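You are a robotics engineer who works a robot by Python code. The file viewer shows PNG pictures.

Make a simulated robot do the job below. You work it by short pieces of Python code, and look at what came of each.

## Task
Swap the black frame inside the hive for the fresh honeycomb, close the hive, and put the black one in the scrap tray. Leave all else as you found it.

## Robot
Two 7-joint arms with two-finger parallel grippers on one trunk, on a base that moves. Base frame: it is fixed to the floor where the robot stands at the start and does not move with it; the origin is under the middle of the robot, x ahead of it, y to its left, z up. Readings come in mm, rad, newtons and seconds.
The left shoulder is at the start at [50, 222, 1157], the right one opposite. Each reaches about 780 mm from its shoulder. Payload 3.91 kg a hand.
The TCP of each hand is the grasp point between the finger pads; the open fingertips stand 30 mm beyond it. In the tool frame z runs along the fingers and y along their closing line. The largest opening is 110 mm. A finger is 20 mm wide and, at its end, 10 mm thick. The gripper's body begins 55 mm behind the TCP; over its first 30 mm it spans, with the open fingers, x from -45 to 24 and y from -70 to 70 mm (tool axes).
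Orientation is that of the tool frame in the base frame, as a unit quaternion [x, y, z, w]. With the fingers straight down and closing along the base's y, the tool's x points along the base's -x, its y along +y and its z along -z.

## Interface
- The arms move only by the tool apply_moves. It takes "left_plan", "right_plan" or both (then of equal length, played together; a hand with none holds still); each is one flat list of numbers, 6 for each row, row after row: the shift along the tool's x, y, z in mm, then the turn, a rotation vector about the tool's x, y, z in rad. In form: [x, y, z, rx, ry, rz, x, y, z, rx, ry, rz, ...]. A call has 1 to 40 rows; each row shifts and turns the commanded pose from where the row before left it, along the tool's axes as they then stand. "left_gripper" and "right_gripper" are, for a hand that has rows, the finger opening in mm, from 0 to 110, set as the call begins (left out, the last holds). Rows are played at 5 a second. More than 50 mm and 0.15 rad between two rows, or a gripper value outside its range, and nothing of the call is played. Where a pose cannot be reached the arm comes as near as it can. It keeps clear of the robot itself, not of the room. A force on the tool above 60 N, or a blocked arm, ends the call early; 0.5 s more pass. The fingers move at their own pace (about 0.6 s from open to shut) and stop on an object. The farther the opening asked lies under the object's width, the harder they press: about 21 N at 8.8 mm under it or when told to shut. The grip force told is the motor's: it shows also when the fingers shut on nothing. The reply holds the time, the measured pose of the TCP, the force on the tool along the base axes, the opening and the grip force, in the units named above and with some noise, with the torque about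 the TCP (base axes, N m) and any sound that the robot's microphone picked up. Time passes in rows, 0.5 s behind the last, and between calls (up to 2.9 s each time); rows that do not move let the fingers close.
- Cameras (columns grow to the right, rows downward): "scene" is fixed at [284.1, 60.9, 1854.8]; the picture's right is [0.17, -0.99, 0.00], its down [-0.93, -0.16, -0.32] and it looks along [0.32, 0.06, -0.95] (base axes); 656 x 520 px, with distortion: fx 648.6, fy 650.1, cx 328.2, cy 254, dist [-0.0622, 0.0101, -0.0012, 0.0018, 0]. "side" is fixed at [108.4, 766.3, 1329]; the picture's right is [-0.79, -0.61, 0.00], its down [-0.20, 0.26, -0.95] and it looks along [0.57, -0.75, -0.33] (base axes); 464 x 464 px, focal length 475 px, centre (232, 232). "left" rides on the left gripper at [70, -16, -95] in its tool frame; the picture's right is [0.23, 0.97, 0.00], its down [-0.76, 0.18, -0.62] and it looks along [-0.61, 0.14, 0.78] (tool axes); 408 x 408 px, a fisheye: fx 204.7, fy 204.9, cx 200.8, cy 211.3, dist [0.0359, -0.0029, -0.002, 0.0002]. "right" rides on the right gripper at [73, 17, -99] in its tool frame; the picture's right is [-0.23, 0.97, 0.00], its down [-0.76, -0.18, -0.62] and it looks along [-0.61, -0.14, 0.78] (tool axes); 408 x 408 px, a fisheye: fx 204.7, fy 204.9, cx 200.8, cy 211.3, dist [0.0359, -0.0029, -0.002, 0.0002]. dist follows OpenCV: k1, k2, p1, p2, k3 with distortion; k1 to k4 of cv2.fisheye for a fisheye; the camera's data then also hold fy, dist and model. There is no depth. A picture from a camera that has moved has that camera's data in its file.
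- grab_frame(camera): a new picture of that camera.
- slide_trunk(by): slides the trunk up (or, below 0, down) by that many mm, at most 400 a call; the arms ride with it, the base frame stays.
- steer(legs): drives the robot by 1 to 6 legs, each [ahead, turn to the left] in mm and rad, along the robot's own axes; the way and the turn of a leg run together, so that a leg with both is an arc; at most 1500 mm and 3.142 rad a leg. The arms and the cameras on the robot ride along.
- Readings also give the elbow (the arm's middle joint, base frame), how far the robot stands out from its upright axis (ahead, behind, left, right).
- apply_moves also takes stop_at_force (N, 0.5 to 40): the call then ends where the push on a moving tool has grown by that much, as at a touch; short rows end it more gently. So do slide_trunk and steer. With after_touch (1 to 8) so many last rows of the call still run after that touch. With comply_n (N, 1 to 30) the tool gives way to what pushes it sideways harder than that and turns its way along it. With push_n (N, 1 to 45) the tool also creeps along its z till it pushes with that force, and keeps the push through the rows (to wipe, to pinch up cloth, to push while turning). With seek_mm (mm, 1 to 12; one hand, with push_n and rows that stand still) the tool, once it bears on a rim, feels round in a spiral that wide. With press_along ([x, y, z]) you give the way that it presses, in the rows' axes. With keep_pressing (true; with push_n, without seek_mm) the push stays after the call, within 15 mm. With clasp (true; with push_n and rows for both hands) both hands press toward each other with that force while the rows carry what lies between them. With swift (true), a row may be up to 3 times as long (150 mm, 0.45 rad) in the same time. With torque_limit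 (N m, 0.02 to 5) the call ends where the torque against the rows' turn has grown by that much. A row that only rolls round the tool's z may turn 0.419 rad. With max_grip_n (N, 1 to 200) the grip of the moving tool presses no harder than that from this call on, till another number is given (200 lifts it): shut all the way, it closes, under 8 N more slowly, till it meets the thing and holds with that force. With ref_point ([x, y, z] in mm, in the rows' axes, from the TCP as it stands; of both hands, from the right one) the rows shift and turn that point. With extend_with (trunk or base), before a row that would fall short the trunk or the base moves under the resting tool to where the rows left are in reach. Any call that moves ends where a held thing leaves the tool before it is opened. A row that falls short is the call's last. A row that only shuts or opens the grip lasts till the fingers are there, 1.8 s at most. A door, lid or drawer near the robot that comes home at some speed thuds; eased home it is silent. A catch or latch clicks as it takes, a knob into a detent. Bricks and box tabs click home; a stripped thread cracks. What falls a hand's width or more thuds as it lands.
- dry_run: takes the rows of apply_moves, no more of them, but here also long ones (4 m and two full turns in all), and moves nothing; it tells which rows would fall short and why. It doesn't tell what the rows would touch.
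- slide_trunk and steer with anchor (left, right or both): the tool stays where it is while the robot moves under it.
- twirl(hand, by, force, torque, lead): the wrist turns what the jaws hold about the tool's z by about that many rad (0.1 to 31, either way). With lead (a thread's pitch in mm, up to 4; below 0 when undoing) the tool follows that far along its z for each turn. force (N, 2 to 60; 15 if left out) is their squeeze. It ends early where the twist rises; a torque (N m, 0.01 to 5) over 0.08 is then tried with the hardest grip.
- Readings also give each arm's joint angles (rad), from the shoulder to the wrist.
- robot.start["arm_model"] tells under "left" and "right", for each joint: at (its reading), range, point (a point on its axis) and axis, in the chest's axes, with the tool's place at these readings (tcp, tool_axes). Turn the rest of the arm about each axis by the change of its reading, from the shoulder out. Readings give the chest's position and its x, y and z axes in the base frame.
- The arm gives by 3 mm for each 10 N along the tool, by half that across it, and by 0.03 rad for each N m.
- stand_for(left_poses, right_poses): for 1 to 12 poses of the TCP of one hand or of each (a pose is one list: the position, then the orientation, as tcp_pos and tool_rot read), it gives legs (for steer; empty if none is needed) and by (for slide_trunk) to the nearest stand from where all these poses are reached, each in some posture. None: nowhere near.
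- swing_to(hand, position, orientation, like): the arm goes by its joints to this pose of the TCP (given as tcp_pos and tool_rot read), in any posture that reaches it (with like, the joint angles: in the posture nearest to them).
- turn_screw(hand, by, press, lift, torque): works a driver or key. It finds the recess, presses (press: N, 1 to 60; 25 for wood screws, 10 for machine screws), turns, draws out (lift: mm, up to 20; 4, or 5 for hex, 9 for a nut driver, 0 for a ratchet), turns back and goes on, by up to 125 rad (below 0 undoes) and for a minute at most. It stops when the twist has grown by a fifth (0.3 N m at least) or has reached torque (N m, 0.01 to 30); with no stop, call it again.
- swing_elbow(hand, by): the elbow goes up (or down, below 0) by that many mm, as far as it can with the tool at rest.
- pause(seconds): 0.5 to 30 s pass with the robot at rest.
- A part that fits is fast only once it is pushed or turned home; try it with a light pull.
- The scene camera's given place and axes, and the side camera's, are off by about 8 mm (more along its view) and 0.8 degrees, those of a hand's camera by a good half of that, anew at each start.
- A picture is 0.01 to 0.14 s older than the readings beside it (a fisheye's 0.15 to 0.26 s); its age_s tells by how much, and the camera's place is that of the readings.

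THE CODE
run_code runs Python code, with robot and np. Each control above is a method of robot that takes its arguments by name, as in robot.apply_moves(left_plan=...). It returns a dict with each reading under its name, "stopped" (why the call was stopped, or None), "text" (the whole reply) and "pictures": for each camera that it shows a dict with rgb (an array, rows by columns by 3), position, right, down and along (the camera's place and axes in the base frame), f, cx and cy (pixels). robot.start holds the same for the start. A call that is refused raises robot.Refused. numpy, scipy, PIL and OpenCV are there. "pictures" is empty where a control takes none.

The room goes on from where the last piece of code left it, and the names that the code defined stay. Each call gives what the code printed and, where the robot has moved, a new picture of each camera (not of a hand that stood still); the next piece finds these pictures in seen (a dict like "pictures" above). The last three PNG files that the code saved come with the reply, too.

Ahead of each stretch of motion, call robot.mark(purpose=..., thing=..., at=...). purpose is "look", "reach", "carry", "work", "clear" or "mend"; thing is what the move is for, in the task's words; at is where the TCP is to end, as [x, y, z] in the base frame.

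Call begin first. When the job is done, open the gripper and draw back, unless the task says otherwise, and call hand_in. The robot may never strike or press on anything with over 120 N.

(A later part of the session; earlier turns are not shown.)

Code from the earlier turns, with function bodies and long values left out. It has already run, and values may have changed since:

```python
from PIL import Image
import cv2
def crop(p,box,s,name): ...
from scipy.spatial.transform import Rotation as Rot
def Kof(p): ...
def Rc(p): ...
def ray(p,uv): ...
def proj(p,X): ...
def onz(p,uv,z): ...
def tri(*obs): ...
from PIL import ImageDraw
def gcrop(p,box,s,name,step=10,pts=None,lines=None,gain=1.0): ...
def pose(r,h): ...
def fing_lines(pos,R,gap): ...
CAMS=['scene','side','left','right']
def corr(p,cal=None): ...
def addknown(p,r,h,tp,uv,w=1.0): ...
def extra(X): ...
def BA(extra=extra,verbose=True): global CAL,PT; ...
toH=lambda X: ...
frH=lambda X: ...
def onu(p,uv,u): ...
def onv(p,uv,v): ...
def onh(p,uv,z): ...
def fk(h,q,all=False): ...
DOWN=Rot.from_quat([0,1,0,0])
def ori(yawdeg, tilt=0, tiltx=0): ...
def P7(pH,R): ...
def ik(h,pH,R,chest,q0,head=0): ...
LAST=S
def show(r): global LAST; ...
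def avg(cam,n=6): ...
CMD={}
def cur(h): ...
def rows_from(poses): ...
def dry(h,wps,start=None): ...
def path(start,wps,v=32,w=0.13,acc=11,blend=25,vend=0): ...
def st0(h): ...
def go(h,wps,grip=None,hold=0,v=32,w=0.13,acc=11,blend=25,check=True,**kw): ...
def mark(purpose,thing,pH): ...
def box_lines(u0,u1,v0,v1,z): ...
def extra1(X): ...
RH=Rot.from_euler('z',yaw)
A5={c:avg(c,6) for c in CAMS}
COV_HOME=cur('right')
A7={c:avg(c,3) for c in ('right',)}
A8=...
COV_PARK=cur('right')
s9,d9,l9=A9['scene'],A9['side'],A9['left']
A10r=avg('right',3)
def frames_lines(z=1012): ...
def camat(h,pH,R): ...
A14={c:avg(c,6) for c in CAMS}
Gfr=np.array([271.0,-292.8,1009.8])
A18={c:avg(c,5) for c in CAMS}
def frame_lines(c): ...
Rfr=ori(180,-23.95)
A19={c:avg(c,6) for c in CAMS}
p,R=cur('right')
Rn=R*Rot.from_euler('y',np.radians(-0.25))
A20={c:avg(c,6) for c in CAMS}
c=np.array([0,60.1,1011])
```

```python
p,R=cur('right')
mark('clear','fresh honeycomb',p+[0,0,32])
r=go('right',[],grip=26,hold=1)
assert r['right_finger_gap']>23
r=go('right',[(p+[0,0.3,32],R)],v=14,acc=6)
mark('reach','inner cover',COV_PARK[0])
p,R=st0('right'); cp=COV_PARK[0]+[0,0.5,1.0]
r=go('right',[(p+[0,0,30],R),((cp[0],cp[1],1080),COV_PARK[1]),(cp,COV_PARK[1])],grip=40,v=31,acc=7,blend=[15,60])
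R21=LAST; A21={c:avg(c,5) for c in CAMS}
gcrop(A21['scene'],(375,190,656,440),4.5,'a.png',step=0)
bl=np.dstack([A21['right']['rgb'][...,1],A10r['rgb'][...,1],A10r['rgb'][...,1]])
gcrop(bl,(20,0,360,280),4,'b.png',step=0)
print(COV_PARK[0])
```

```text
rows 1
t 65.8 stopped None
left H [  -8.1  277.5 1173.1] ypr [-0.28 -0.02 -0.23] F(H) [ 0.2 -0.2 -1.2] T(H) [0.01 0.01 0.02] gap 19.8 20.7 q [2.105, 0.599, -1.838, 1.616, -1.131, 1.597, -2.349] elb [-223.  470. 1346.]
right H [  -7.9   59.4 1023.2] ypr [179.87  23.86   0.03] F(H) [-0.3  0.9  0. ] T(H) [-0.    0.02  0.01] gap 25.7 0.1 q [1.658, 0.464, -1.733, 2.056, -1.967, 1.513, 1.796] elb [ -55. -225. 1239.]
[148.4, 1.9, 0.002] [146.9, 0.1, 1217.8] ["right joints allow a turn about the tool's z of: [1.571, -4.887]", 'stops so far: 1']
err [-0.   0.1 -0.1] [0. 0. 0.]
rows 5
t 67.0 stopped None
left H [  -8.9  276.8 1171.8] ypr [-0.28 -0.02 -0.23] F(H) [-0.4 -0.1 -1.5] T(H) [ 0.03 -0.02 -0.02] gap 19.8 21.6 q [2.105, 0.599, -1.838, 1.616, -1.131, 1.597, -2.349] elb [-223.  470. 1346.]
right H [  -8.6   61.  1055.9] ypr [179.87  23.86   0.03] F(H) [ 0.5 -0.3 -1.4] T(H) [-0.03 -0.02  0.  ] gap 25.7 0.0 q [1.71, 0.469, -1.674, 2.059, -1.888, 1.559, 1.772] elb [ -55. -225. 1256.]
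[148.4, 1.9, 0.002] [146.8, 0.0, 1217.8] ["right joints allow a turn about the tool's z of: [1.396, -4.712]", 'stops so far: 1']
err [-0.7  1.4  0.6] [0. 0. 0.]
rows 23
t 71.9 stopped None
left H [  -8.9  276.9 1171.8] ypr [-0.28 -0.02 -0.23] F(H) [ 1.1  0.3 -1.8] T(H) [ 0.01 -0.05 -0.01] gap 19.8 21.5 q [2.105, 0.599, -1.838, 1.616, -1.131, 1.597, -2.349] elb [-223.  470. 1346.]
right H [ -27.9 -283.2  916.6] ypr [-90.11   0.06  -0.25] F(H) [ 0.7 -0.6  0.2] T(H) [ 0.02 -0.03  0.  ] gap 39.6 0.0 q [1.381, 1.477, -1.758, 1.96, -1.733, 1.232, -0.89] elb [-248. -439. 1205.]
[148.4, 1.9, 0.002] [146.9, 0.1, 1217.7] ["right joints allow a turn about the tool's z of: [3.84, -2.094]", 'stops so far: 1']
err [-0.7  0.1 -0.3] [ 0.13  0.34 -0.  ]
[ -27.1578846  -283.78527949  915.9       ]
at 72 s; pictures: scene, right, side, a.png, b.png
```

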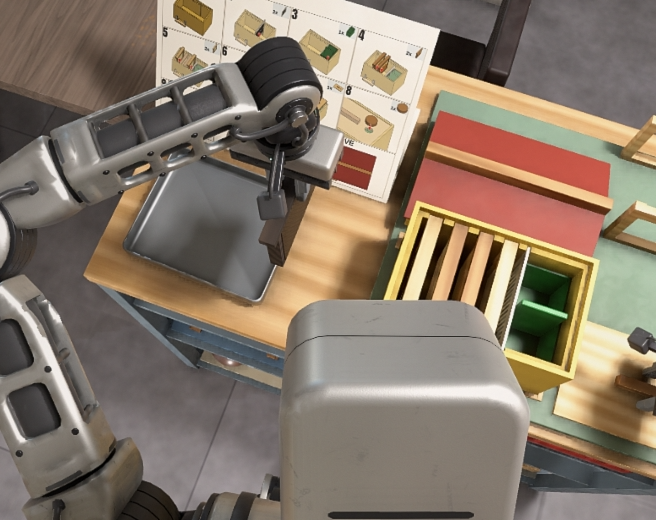

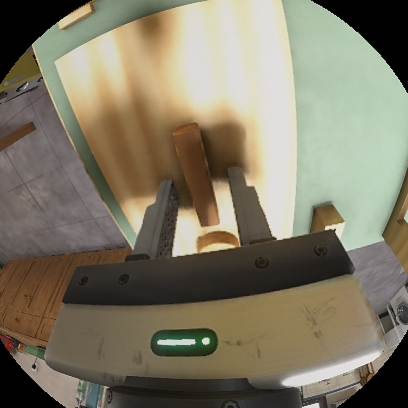

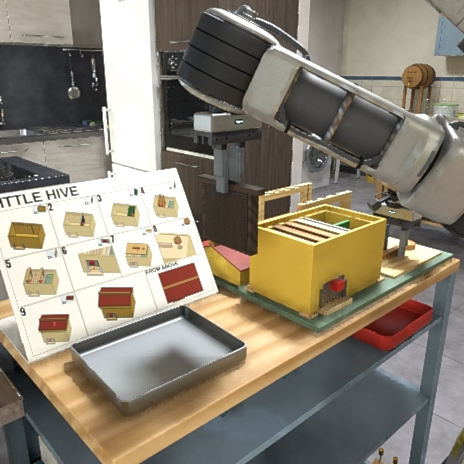

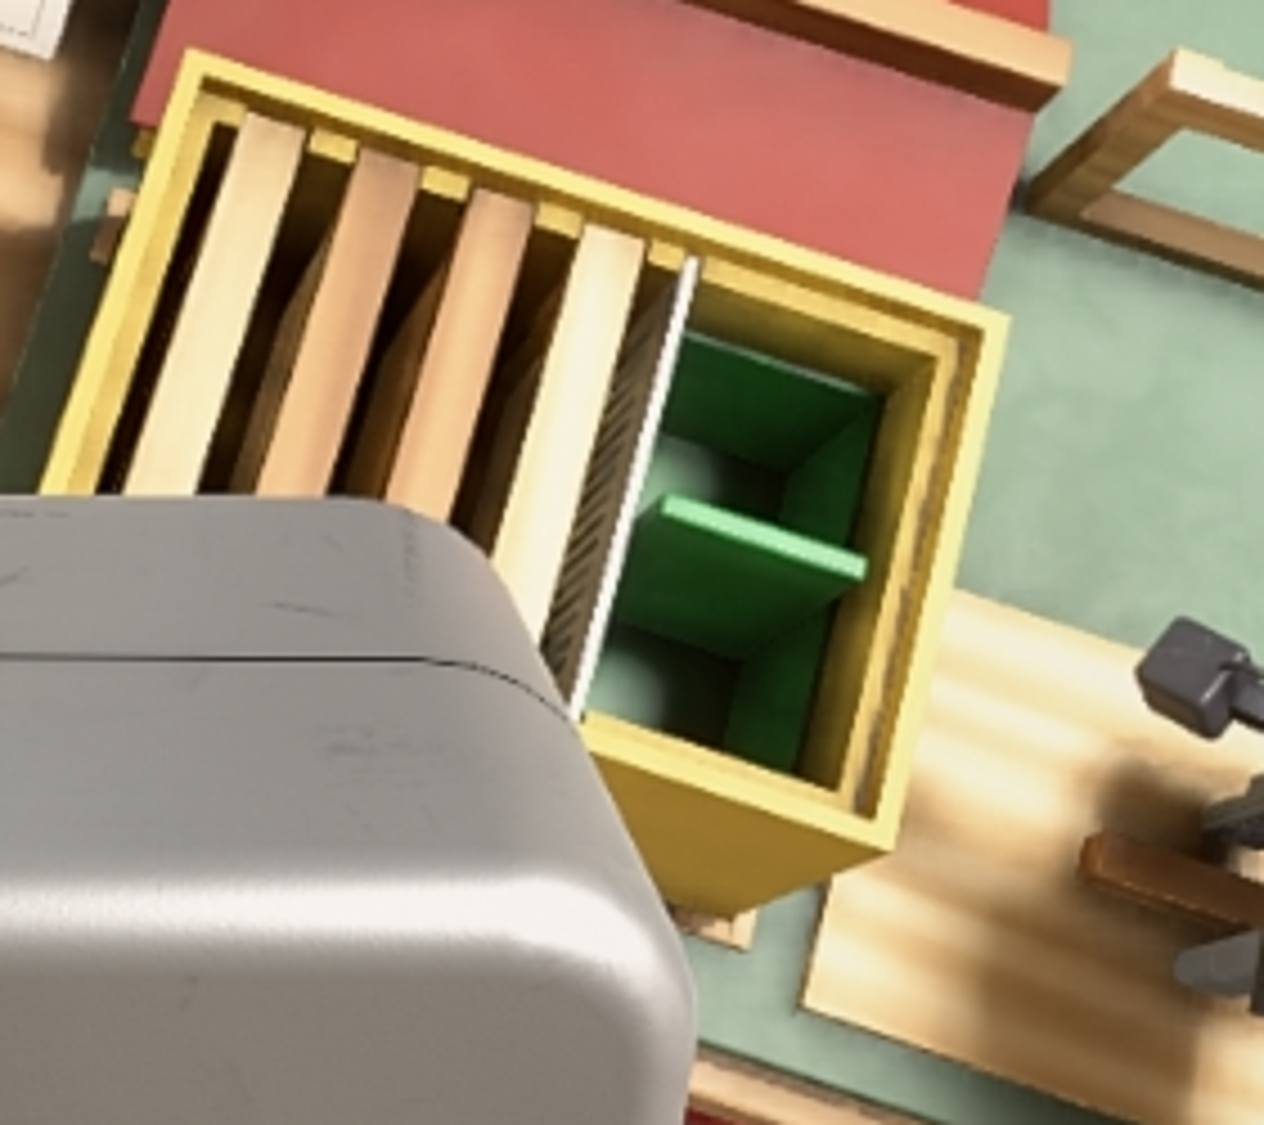

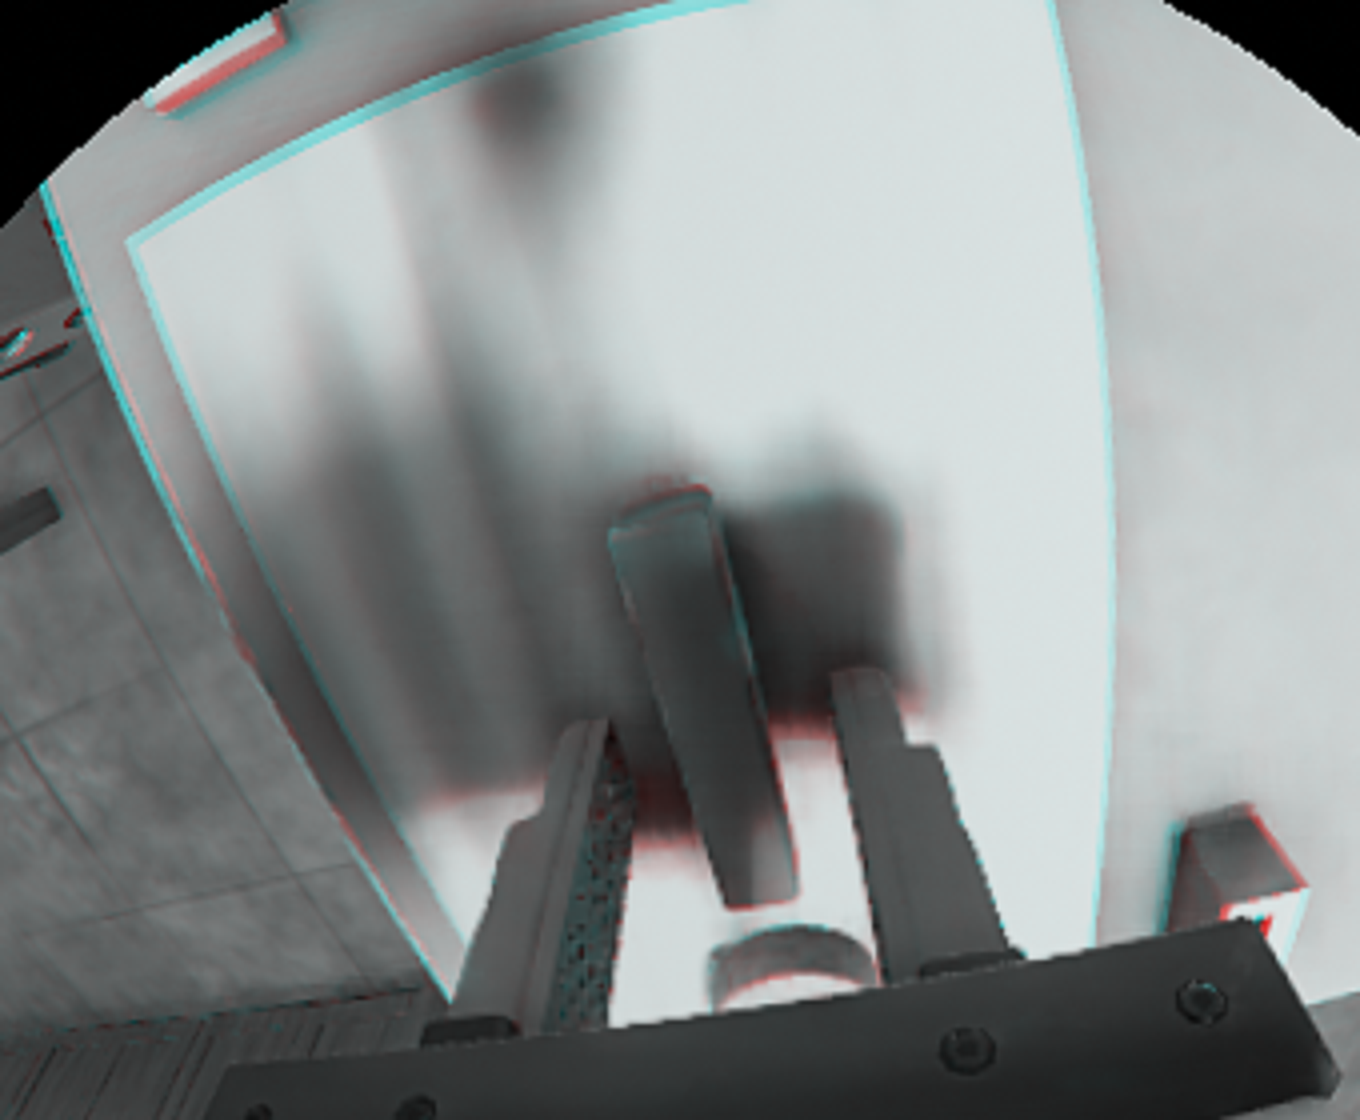

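```python
CMD.clear(); p,R=cur('right')
r=go('right',[(p+[0,0,-1.8],R)],acc=5)
r=go('right',[],grip=0,hold=2)
A22r=avg('right',3)
assert r['right_grip_force']>12 and 12<r['right_finger_gap']<18
CMD.clear(); p,R=cur('right'); hp,hR=COV_HOME
mark('carry','inner cover',hp)
r=go('right',[((p[0],p[1],1105),R),((hp[0],hp[1],1100),hR),(hp+[0,0,19],hR)],v=28,acc=6,blend=[28,14])
R23=LAST; A23={c:avg(c,6) for c in CAMS}
bl=np.dstack([A23['right']['rgb'][...,1],A8['right']['rgb'][...,1],A8['right']['rgb'][...,1]])
gcrop(bl,(20,0,360,280),4,'a.png',step=0)
gcrop(corr(A23['right']),(20,0,360,280),4,'b.png',lines=box_lines(-84.6,84.6,-129.5,130,1024.3))
gcrop(corr(A23['scene']),(375,190,615,400),5.5,'c.png',lines=box_lines(-76.5,76.5,-121.5,121.5,1040))
print(COV_HOME[0])
```

```text
rows 1
t 72.6 stopped None
left H [  -8.9  276.9 1171.8] ypr [-0.28 -0.02 -0.23] F(H) [-0.2  0.5 -1.5] T(H) [ 0.02  0.01 -0.02] gap 19.8 21.0 q [2.105, 0.599, -1.838, 1.616, -1.131, 1.597, -2.349] elb [-223.  470. 1346.]
right H [ -26.6 -282.3  914.6] ypr [-90.11   0.07  -0.09] F(H) [ 0.4  0.4 -0.6] T(H) [-0.    0.01  0.01] gap 39.6 0.1 q [1.377, 1.475, -1.759, 1.958, -1.735, 1.227, -0.89] elb [-247. -436. 1207.]
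[148.4, 1.9, 0.002] [146.8, 0.1, 1217.7] ["right joints allow a turn about the tool's z of: [3.84, -2.094]", 'stops so far: 1']
err [ 1.3  0.9 -0.2] [ 0.01 -0.16 -0.  ]
rows 2
t 73.3 stopped None
left H [  -8.8  276.9 1171.8] ypr [-0.28 -0.02 -0.23] F(H) [-0.2 -0.2 -1.4] T(H) [0.02 0.01 0.03] gap 19.8 20.9 q [2.105, 0.599, -1.838, 1.616, -1.131, 1.597, -2.349] elb [-223.  470. 1346.]
right H [ -26.5 -282.3  914.4] ypr [-90.11   0.07  -0.09] F(H) [ 1.1 -0.2 -0.1] T(H) [-0.02 -0.04  0.05] gap 15.6 21.2 q [1.377, 1.475, -1.759, 1.958, -1.737, 1.227, -0.89] elb [-247. -436. 1207.]
[148.4, 1.9, 0.002] [146.9, 0.0, 1217.7] ["right joints allow a turn about the tool's z of: [3.84, -2.094]", 'stops so far: 1']
err [ 1.4  0.9 -0.4] [ 0.01 -0.16 -0.  ]
rows 23
t 78.2 stopped None
left H [  -8.8  276.8 1171.8] ypr [-0.28 -0.02 -0.23] F(H) [-0.5  0.4 -1.4] T(H) [-0.02  0.01 -0.04] gap 19.8 21.0 q [2.107, 0.597, -1.838, 1.614, -1.131, 1.599, -2.349] elb [-223.  470. 1346.]
right H [  -0.9   -1.8 1072.7] ypr [-90.11   0.07  -0.09] F(H) [-0.2  0.4 -2.5] T(H) [-0.01 -0.   -0.01] gap 15.6 20.6 q [1.646, 0.668, -1.511, 1.878, -1.48, 1.653, -0.187] elb [ -72. -282. 1238.]
[148.4, 1.9, 0.002] [146.6, 0.2, 1217.7] ["right joints allow a turn about the tool's z of: [3.142, -2.793]", 'stops so far: 1']
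err [-1.5  0.  -0.1] [0.15 0.18 0.  ]
[   0.60450843   -1.86773918 1053.8       ]
at 78 s; pictures: scene, right, side, a.png, b.png, c.png
```

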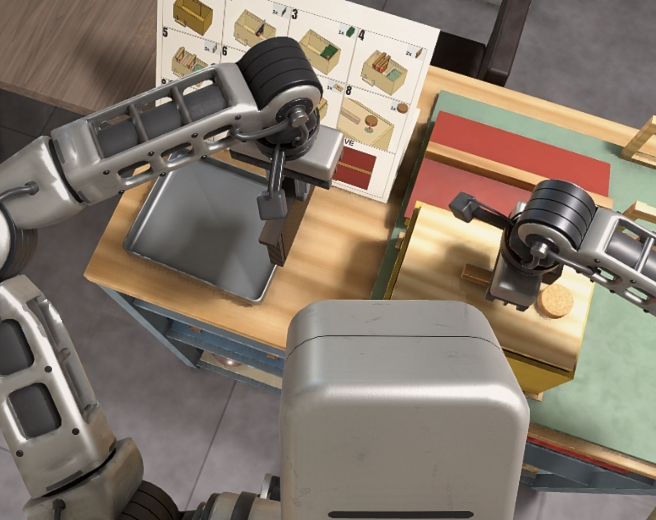

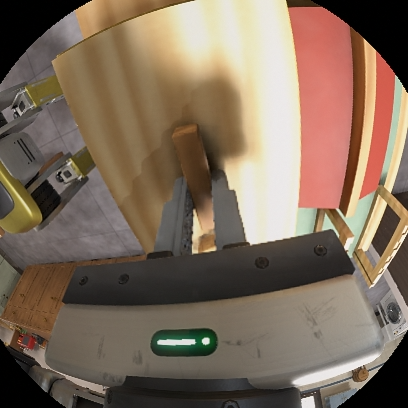

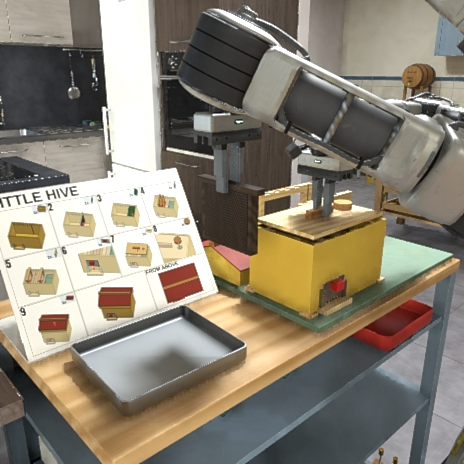

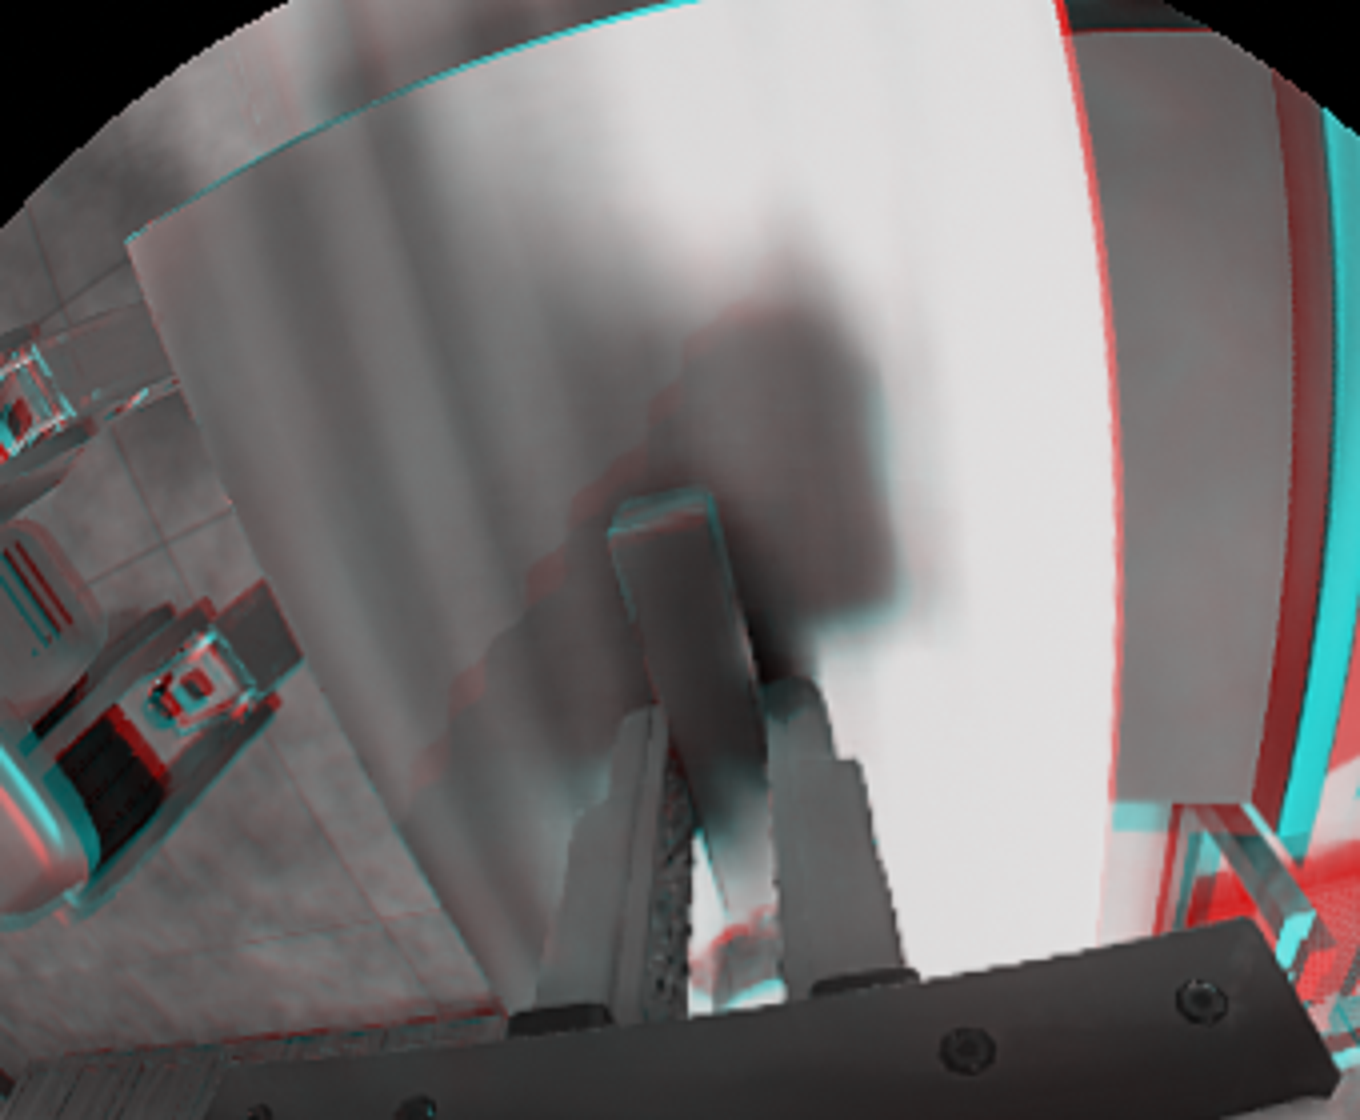

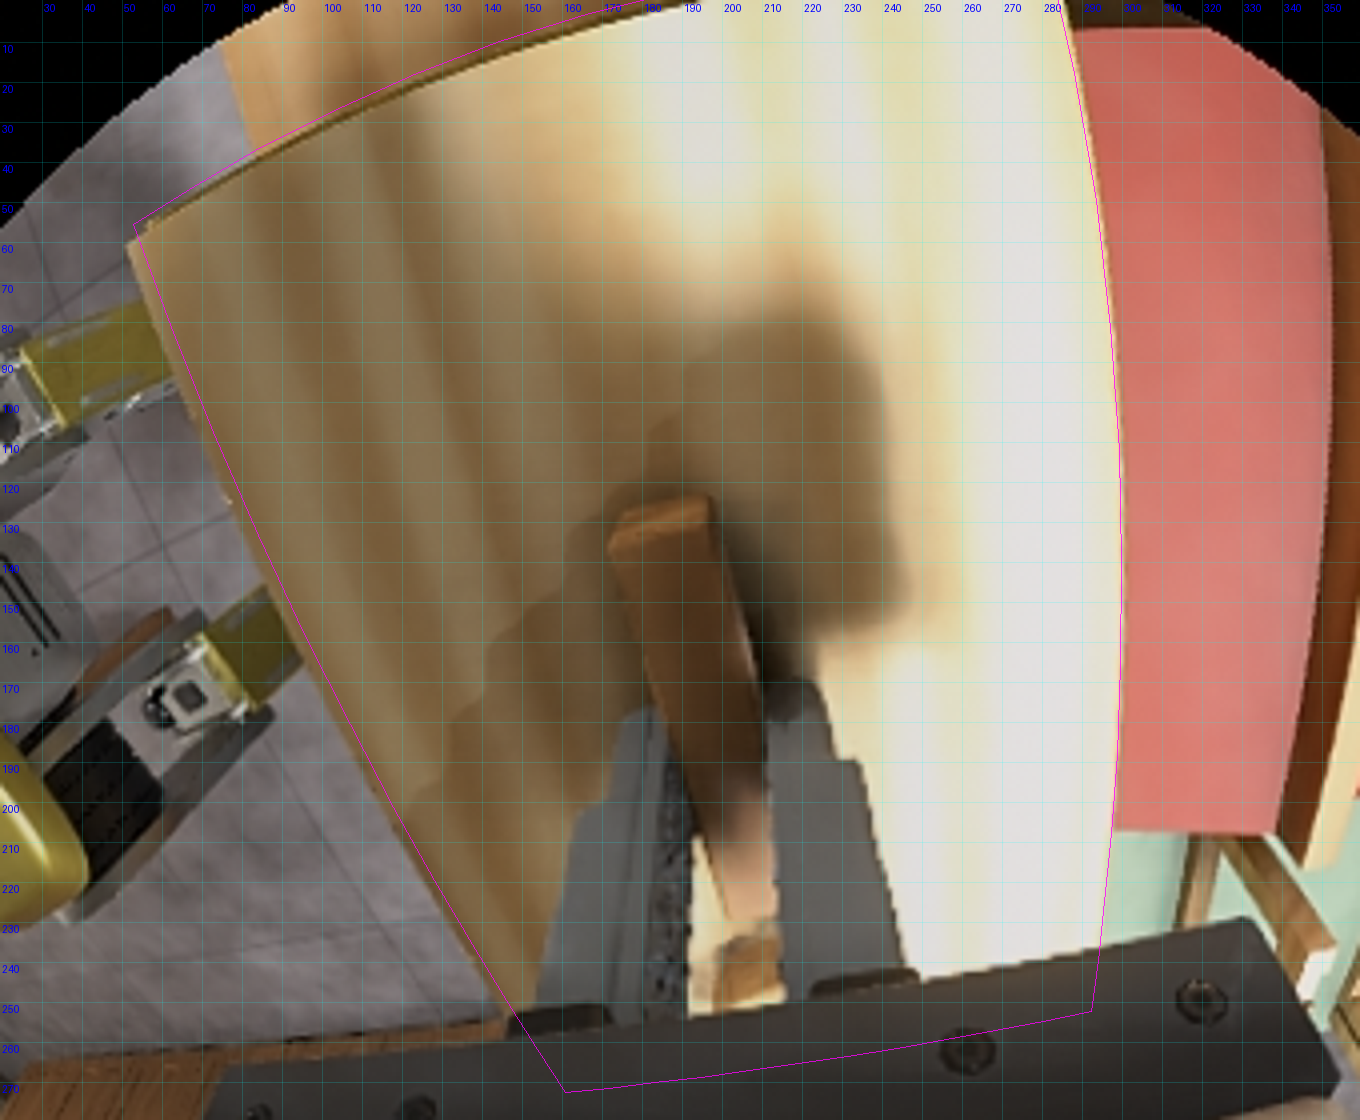

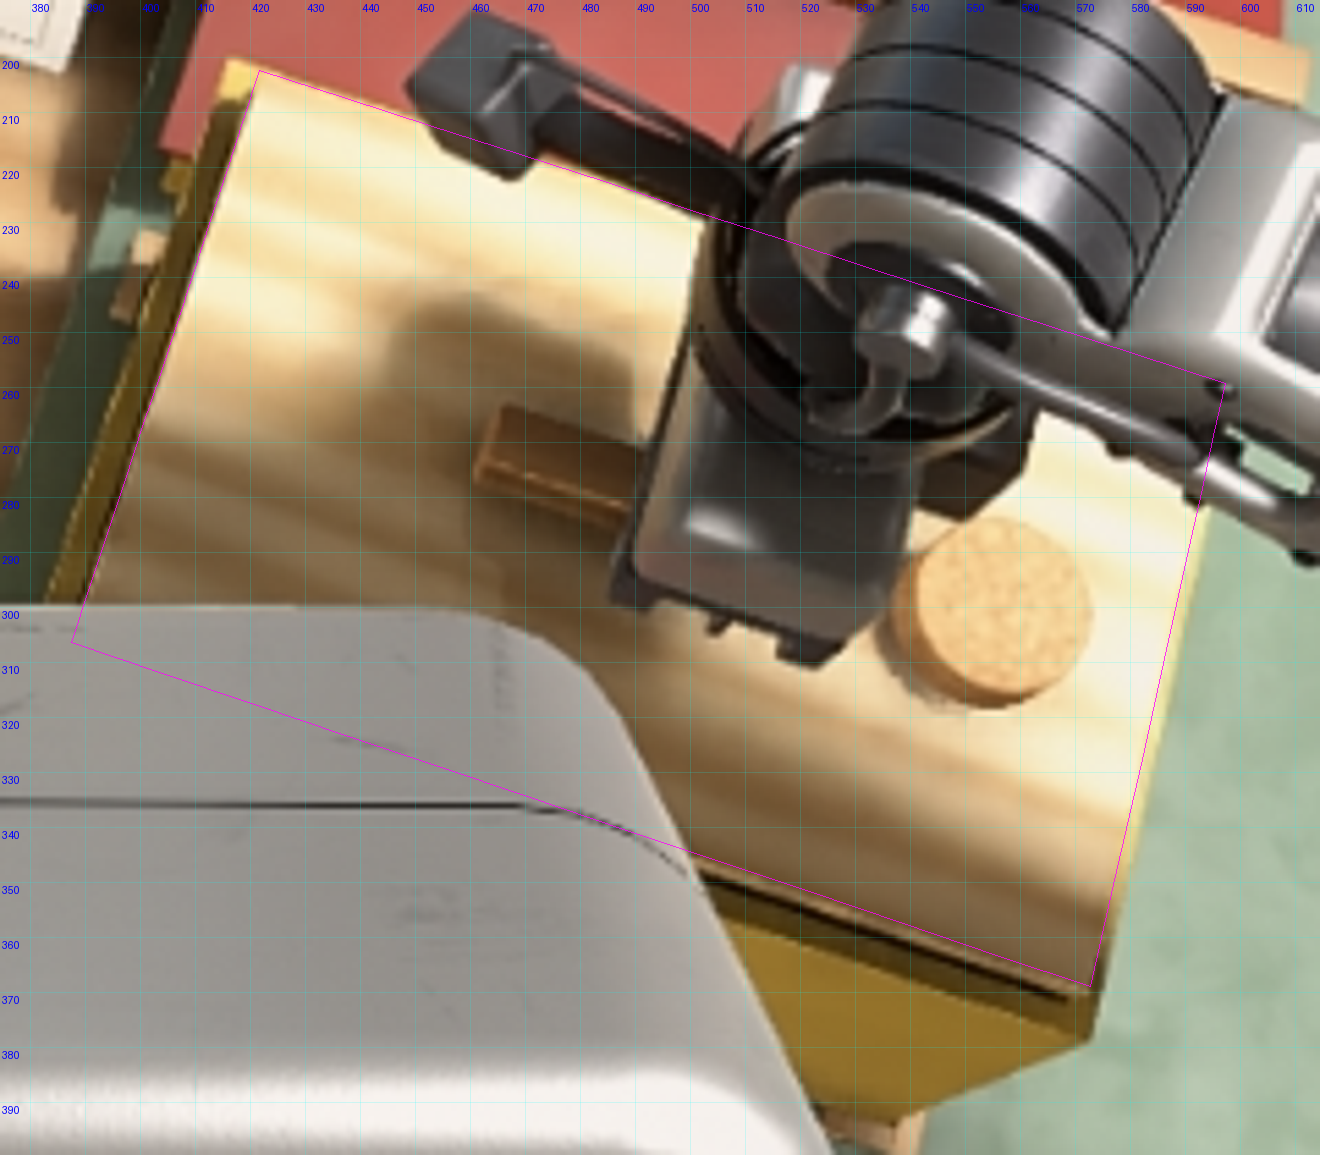

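```python
def ortho(p,z,u0,u1,v0,v1,res=0.25):
    us=np.arange(u1,u0,-res); vs=np.arange(v1,v0,-res); U,V=np.meshgrid(us,vs,indexing='ij')
    X=frH(np.stack([U.ravel(),V.ravel(),np.full(U.size,z)],1)); uv=proj(corr(p),X).astype(np.float32)
    return cv2.remap(p['rgb'],uv[:,0].reshape(U.shape),uv[:,1].reshape(U.shape),cv2.INTER_CUBIC)
def grid(im,u1,v1,res=0.25,step=10):
    im=Image.fromarray(im); d=ImageDraw.Draw(im,'RGBA')
    for k in range(0,int(max(im.size)*res),step):
        d.line([(k/res,0),(k/res,im.height)],fill=(0,255,255,70)); d.text((k/res+2,0),str(v1-k),fill=(0,0,255))
        d.line([(0,k/res),(im.width,k/res)],fill=(0,255,255,70)); d.text((0,k/res+2),str(u1-k),fill=(0,0,255))
    return np.array(im)
rows=[]
for A,dz in ((A5,0),(A8,41.3),(A23,19.2)):
    rows.append(np.hstack([grid(ortho(A['scene'],1037.8+dz,-25,25,15,65,.125),25,65,.125,5),grid(ortho(A['scene'],1036+dz,-25,25,-105,-55,.125),25,-55,.125,5),grid(ortho(A['side'],1020.5+dz,-100,-50,95,145,.125),-50,145,.125,5)]))
Image.fromarray(np.vstack(rows)).save('a.png')
gcrop(corr(A23['left']),(0,55,110,195),9,'b.png',step=5,lines=box_lines(-76.5,76.5,-121.5,121.5,1040)+box_lines(-77.8,77.8,-122.6,122.6,1024.3))
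```

```text
at 78 s; pictures: a.png, b.png
```

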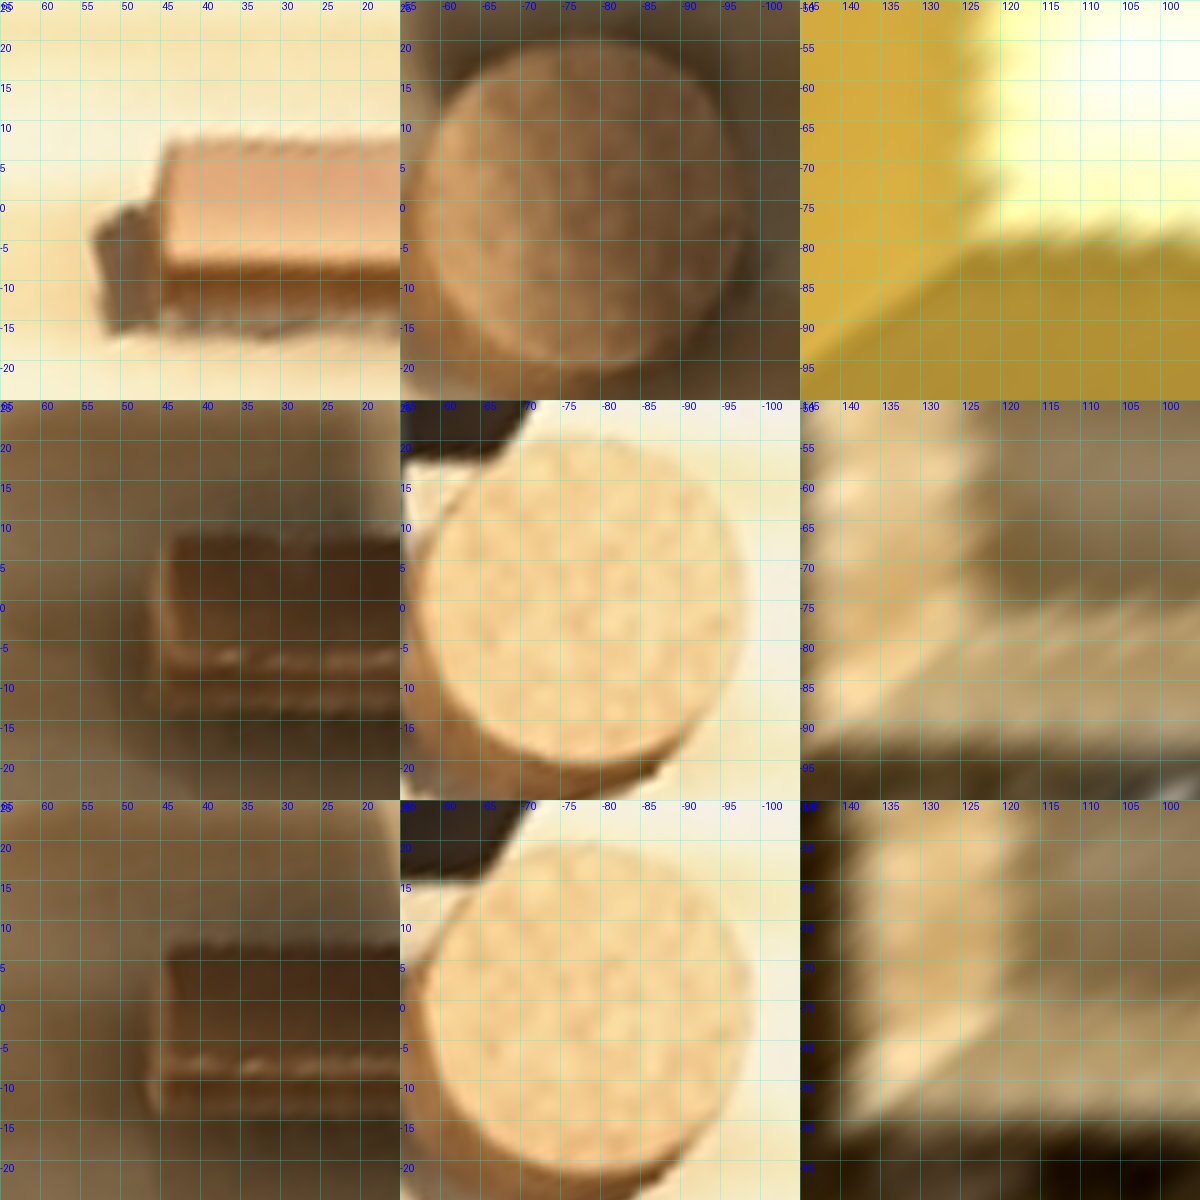

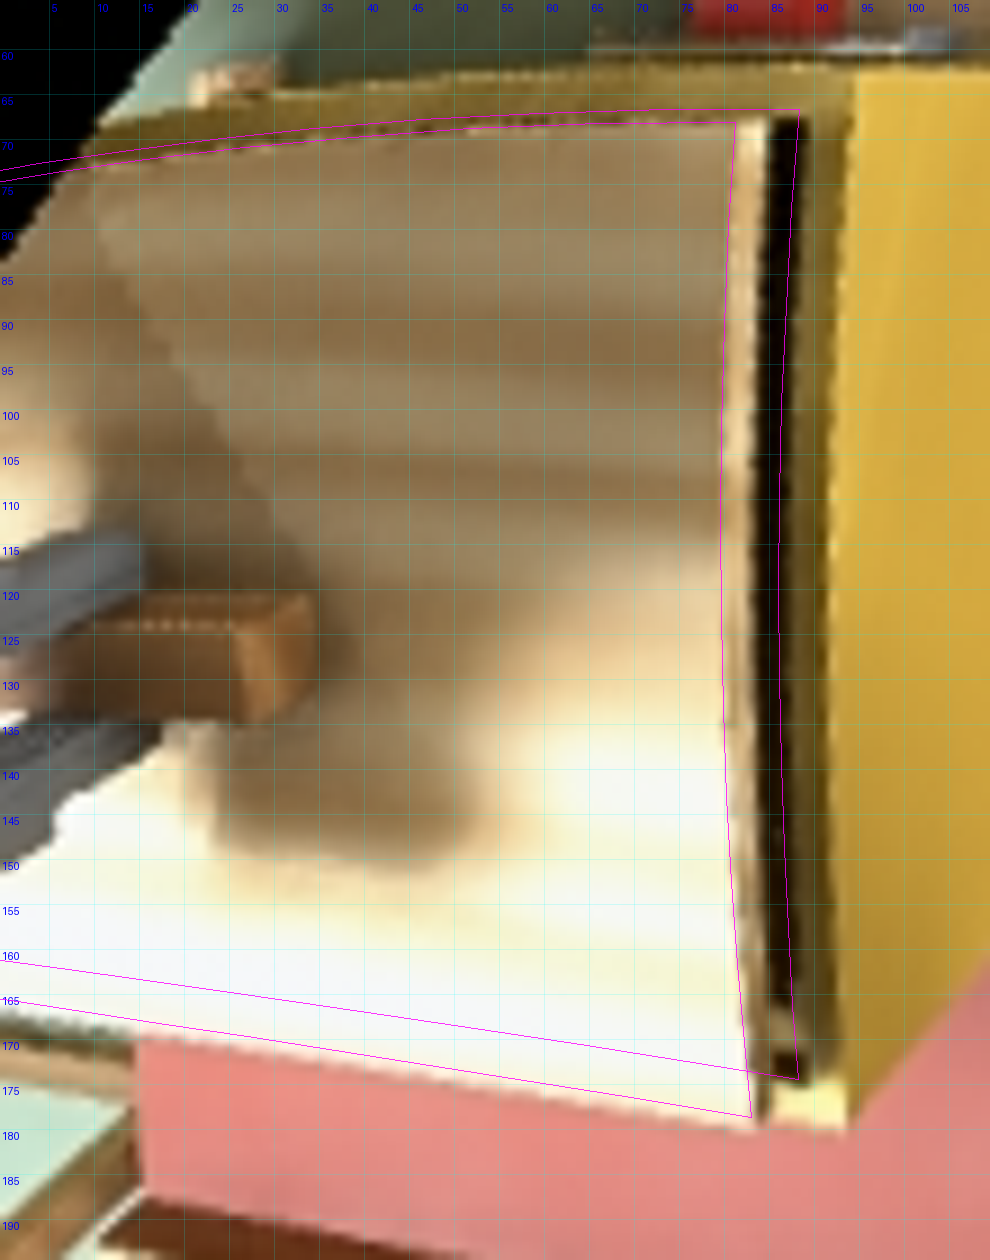

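```python
from scipy.ndimage import map_coordinates
def edge_pts(p,a,b,n=25,rad=2.5):
    q=corr(p); X=frH(np.linspace(a,b,n)); uv=proj(q,X); t=np.gradient(uv,axis=0); t/=np.linalg.norm(t,axis=1)[:,None]; nn=np.stack([-t[:,1],t[:,0]],1)
    s=np.arange(-rad,rad+.01,.1); im=p['rgb'].astype(float); out=[]
    for u,m,tt in zip(uv,nn,t):
        pr=np.mean([[map_coordinates(im[...,c],[(u+k*tt)[1]+s*m[1],(u+k*tt)[0]+s*m[0]],order=1) for c in range(3)] for k in (-1.5,-.75,0,.75,1.5)],0)
        g=np.linalg.norm(np.gradient(pr,axis=1),axis=0); g=np.convolve(g,np.ones(7)/7,'same'); i=g.argmax(); w=np.clip(g-0.5*g[i],0,None)*(abs(s-s[i])<1.2)
        out.append(u+m*(w@s/w.sum()))
    return q,np.array(out)
def rep(nm,p,a,b,ax,rad=2.5):
    q,uv=edge_pts(p,a,b,rad=rad); X=np.array([onh(q,x,a[2]) for x in uv]); k=np.polyfit(X[:,1-ax],X[:,ax],1); res=X[:,ax]-np.polyval(k,X[:,1-ax])
    print(nm,'ends',np.polyval(k,[a[1-ax],b[1-ax]]).round(2),'yaw',round(np.degrees(k[0])*(1 if ax==1 else -1),2),'sd',res.std().round(2))
for nm,A,z in (('ref',A8,1020.5+41.3),('now',A23,1020.5+19.2)):
    print(nm)
    rep(' sc left',A['scene'],(-45,121.5,z),(65,121.5,z),1)
    rep(' sc back',A['scene'],(76.5,115,z),(76.5,92,z),0)
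    rep(' sc front bottom',A['scene'],(-76.5,-45,z-8),(-76.5,-110,z-8),0,1.5)
    rep(' rt front',A['right'],(-76.5,110,z),(-76.5,-60,z),0)
    rep(' rt left',A['right'],(-65,121.5,z),(5,121.5,z),1,4)
rep('box sc left',A23['scene'],(-45,130,1024.3),(65,130,1024.3),1,1.5)
rep('box sc back',s9,(84.5,120,1024.3),(84.5,-110,1024.3),0,1.5)
rep('box sc left',s9,(-45,130,1024.3),(65,130,1024.3),1,1.5)
rep('box in back',s9,(77.8,115,1024.3),(77.8,-110,1024.3),0,1.5)
rep('lf cover back',A23['left'],(77,110,1039.7),(77,0,1039.7),0)
rep('lf box back',A14['left'],(84.5,110,1024.3),(84.5,0,1024.3),0)
```

```text
ref
 sc left ends [121.49 121.12] yaw -0.19 sd 0.1
 sc back ends [77. 77.] yaw 0.0 sd 0.08
 sc front bottom ends [-76.21 -76.33] yaw -0.1 sd 0.1
 rt front ends [-75.   -74.48] yaw 0.18 sd 0.21
 rt left ends [119.4  119.66] yaw 0.21 sd 0.13
now
 sc left ends [121.67 121.43] yaw -0.12 sd 0.12
 sc back ends [77.04 77.37] yaw 0.82 sd 0.08
 sc front bottom ends [-77.55 -77.68] yaw -0.11 sd 0.05
 rt front ends [-77.27 -76.99] yaw 0.09 sd 0.18
 rt left ends [122.88 121.73] yaw -0.94 sd 0.51
box sc left ends [131.02 129.27] yaw -0.91 sd 0.48
box sc back ends [84.79 84.36] yaw -0.11 sd 0.1
box sc left ends [129.96 129.64] yaw -0.17 sd 0.13
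box in back ends [77.76 77.42] yaw -0.09 sd 0.09
lf cover back ends [79.03 79.33] yaw 0.16 sd 0.15
lf box back ends [80.57 80.34] yaw -0.12 sd 0.12
at 78 s; pictures: none, as the robot has not moved
```

```python
CMD.clear(); p,R=cur('right')
r=go('right',[(p+[0.8,0.3,-2],R),(p+[0.8,0.3,-23],R)],v=3,acc=2.5,blend=1,stop_at_force=4)
R24=LAST; A24={c:avg(c,6) for c in CAMS}
bl=np.dstack([A24['right']['rgb'][...,1],A7['right']['rgb'][...,1],A7['right']['rgb'][...,1]])
gcrop(bl,(20,0,360,280),4,'a.png',step=0)
gcrop(A24['side'],(240,180,400,260),8,'b.png')
gcrop(A24['scene'],(375,190,615,400),5.5,'c.png',step=0)
```

```text
rows 9
t 80.6 stopped stopped in row 9 (right hand): the force on the tool changed by as much as was asked; the commanded pose now lies on the row's line, as far along as the tool got
left H [  -8.9  276.9 1171.7] ypr [-0.28 -0.02 -0.23] F(H) [ 0.1 -0.1 -1.4] T(H) [-0.    0.02  0.  ] gap 19.8 20.6 q [2.107, 0.597, -1.838, 1.614, -1.131, 1.599, -2.349] elb [-223.  470. 1346.]
right H [  -0.2   -1.6 1054. ] ypr [-90.11   0.06  -0.25] F(H) [-0.9  0.  -1.7] T(H) [ 0.02  0.01 -0.03] gap 15.6 21.3 q [1.609, 0.67, -1.532, 1.881, -1.52, 1.62, -0.188] elb [ -71. -279. 1226.]
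[148.4, 1.9, 0.002] [146.5, 0.3, 1217.7] ["right joints allow a turn about the tool's z of: [3.142, -2.793]", 'stops so far: 1', "stopped in row 9 (right hand): the force on the tool changed by as much as was asked; the commanded pose now lies on the row's line, as far along as the tool got"]
at 81 s; pictures: scene, right, side, a.png, b.png, c.png
```

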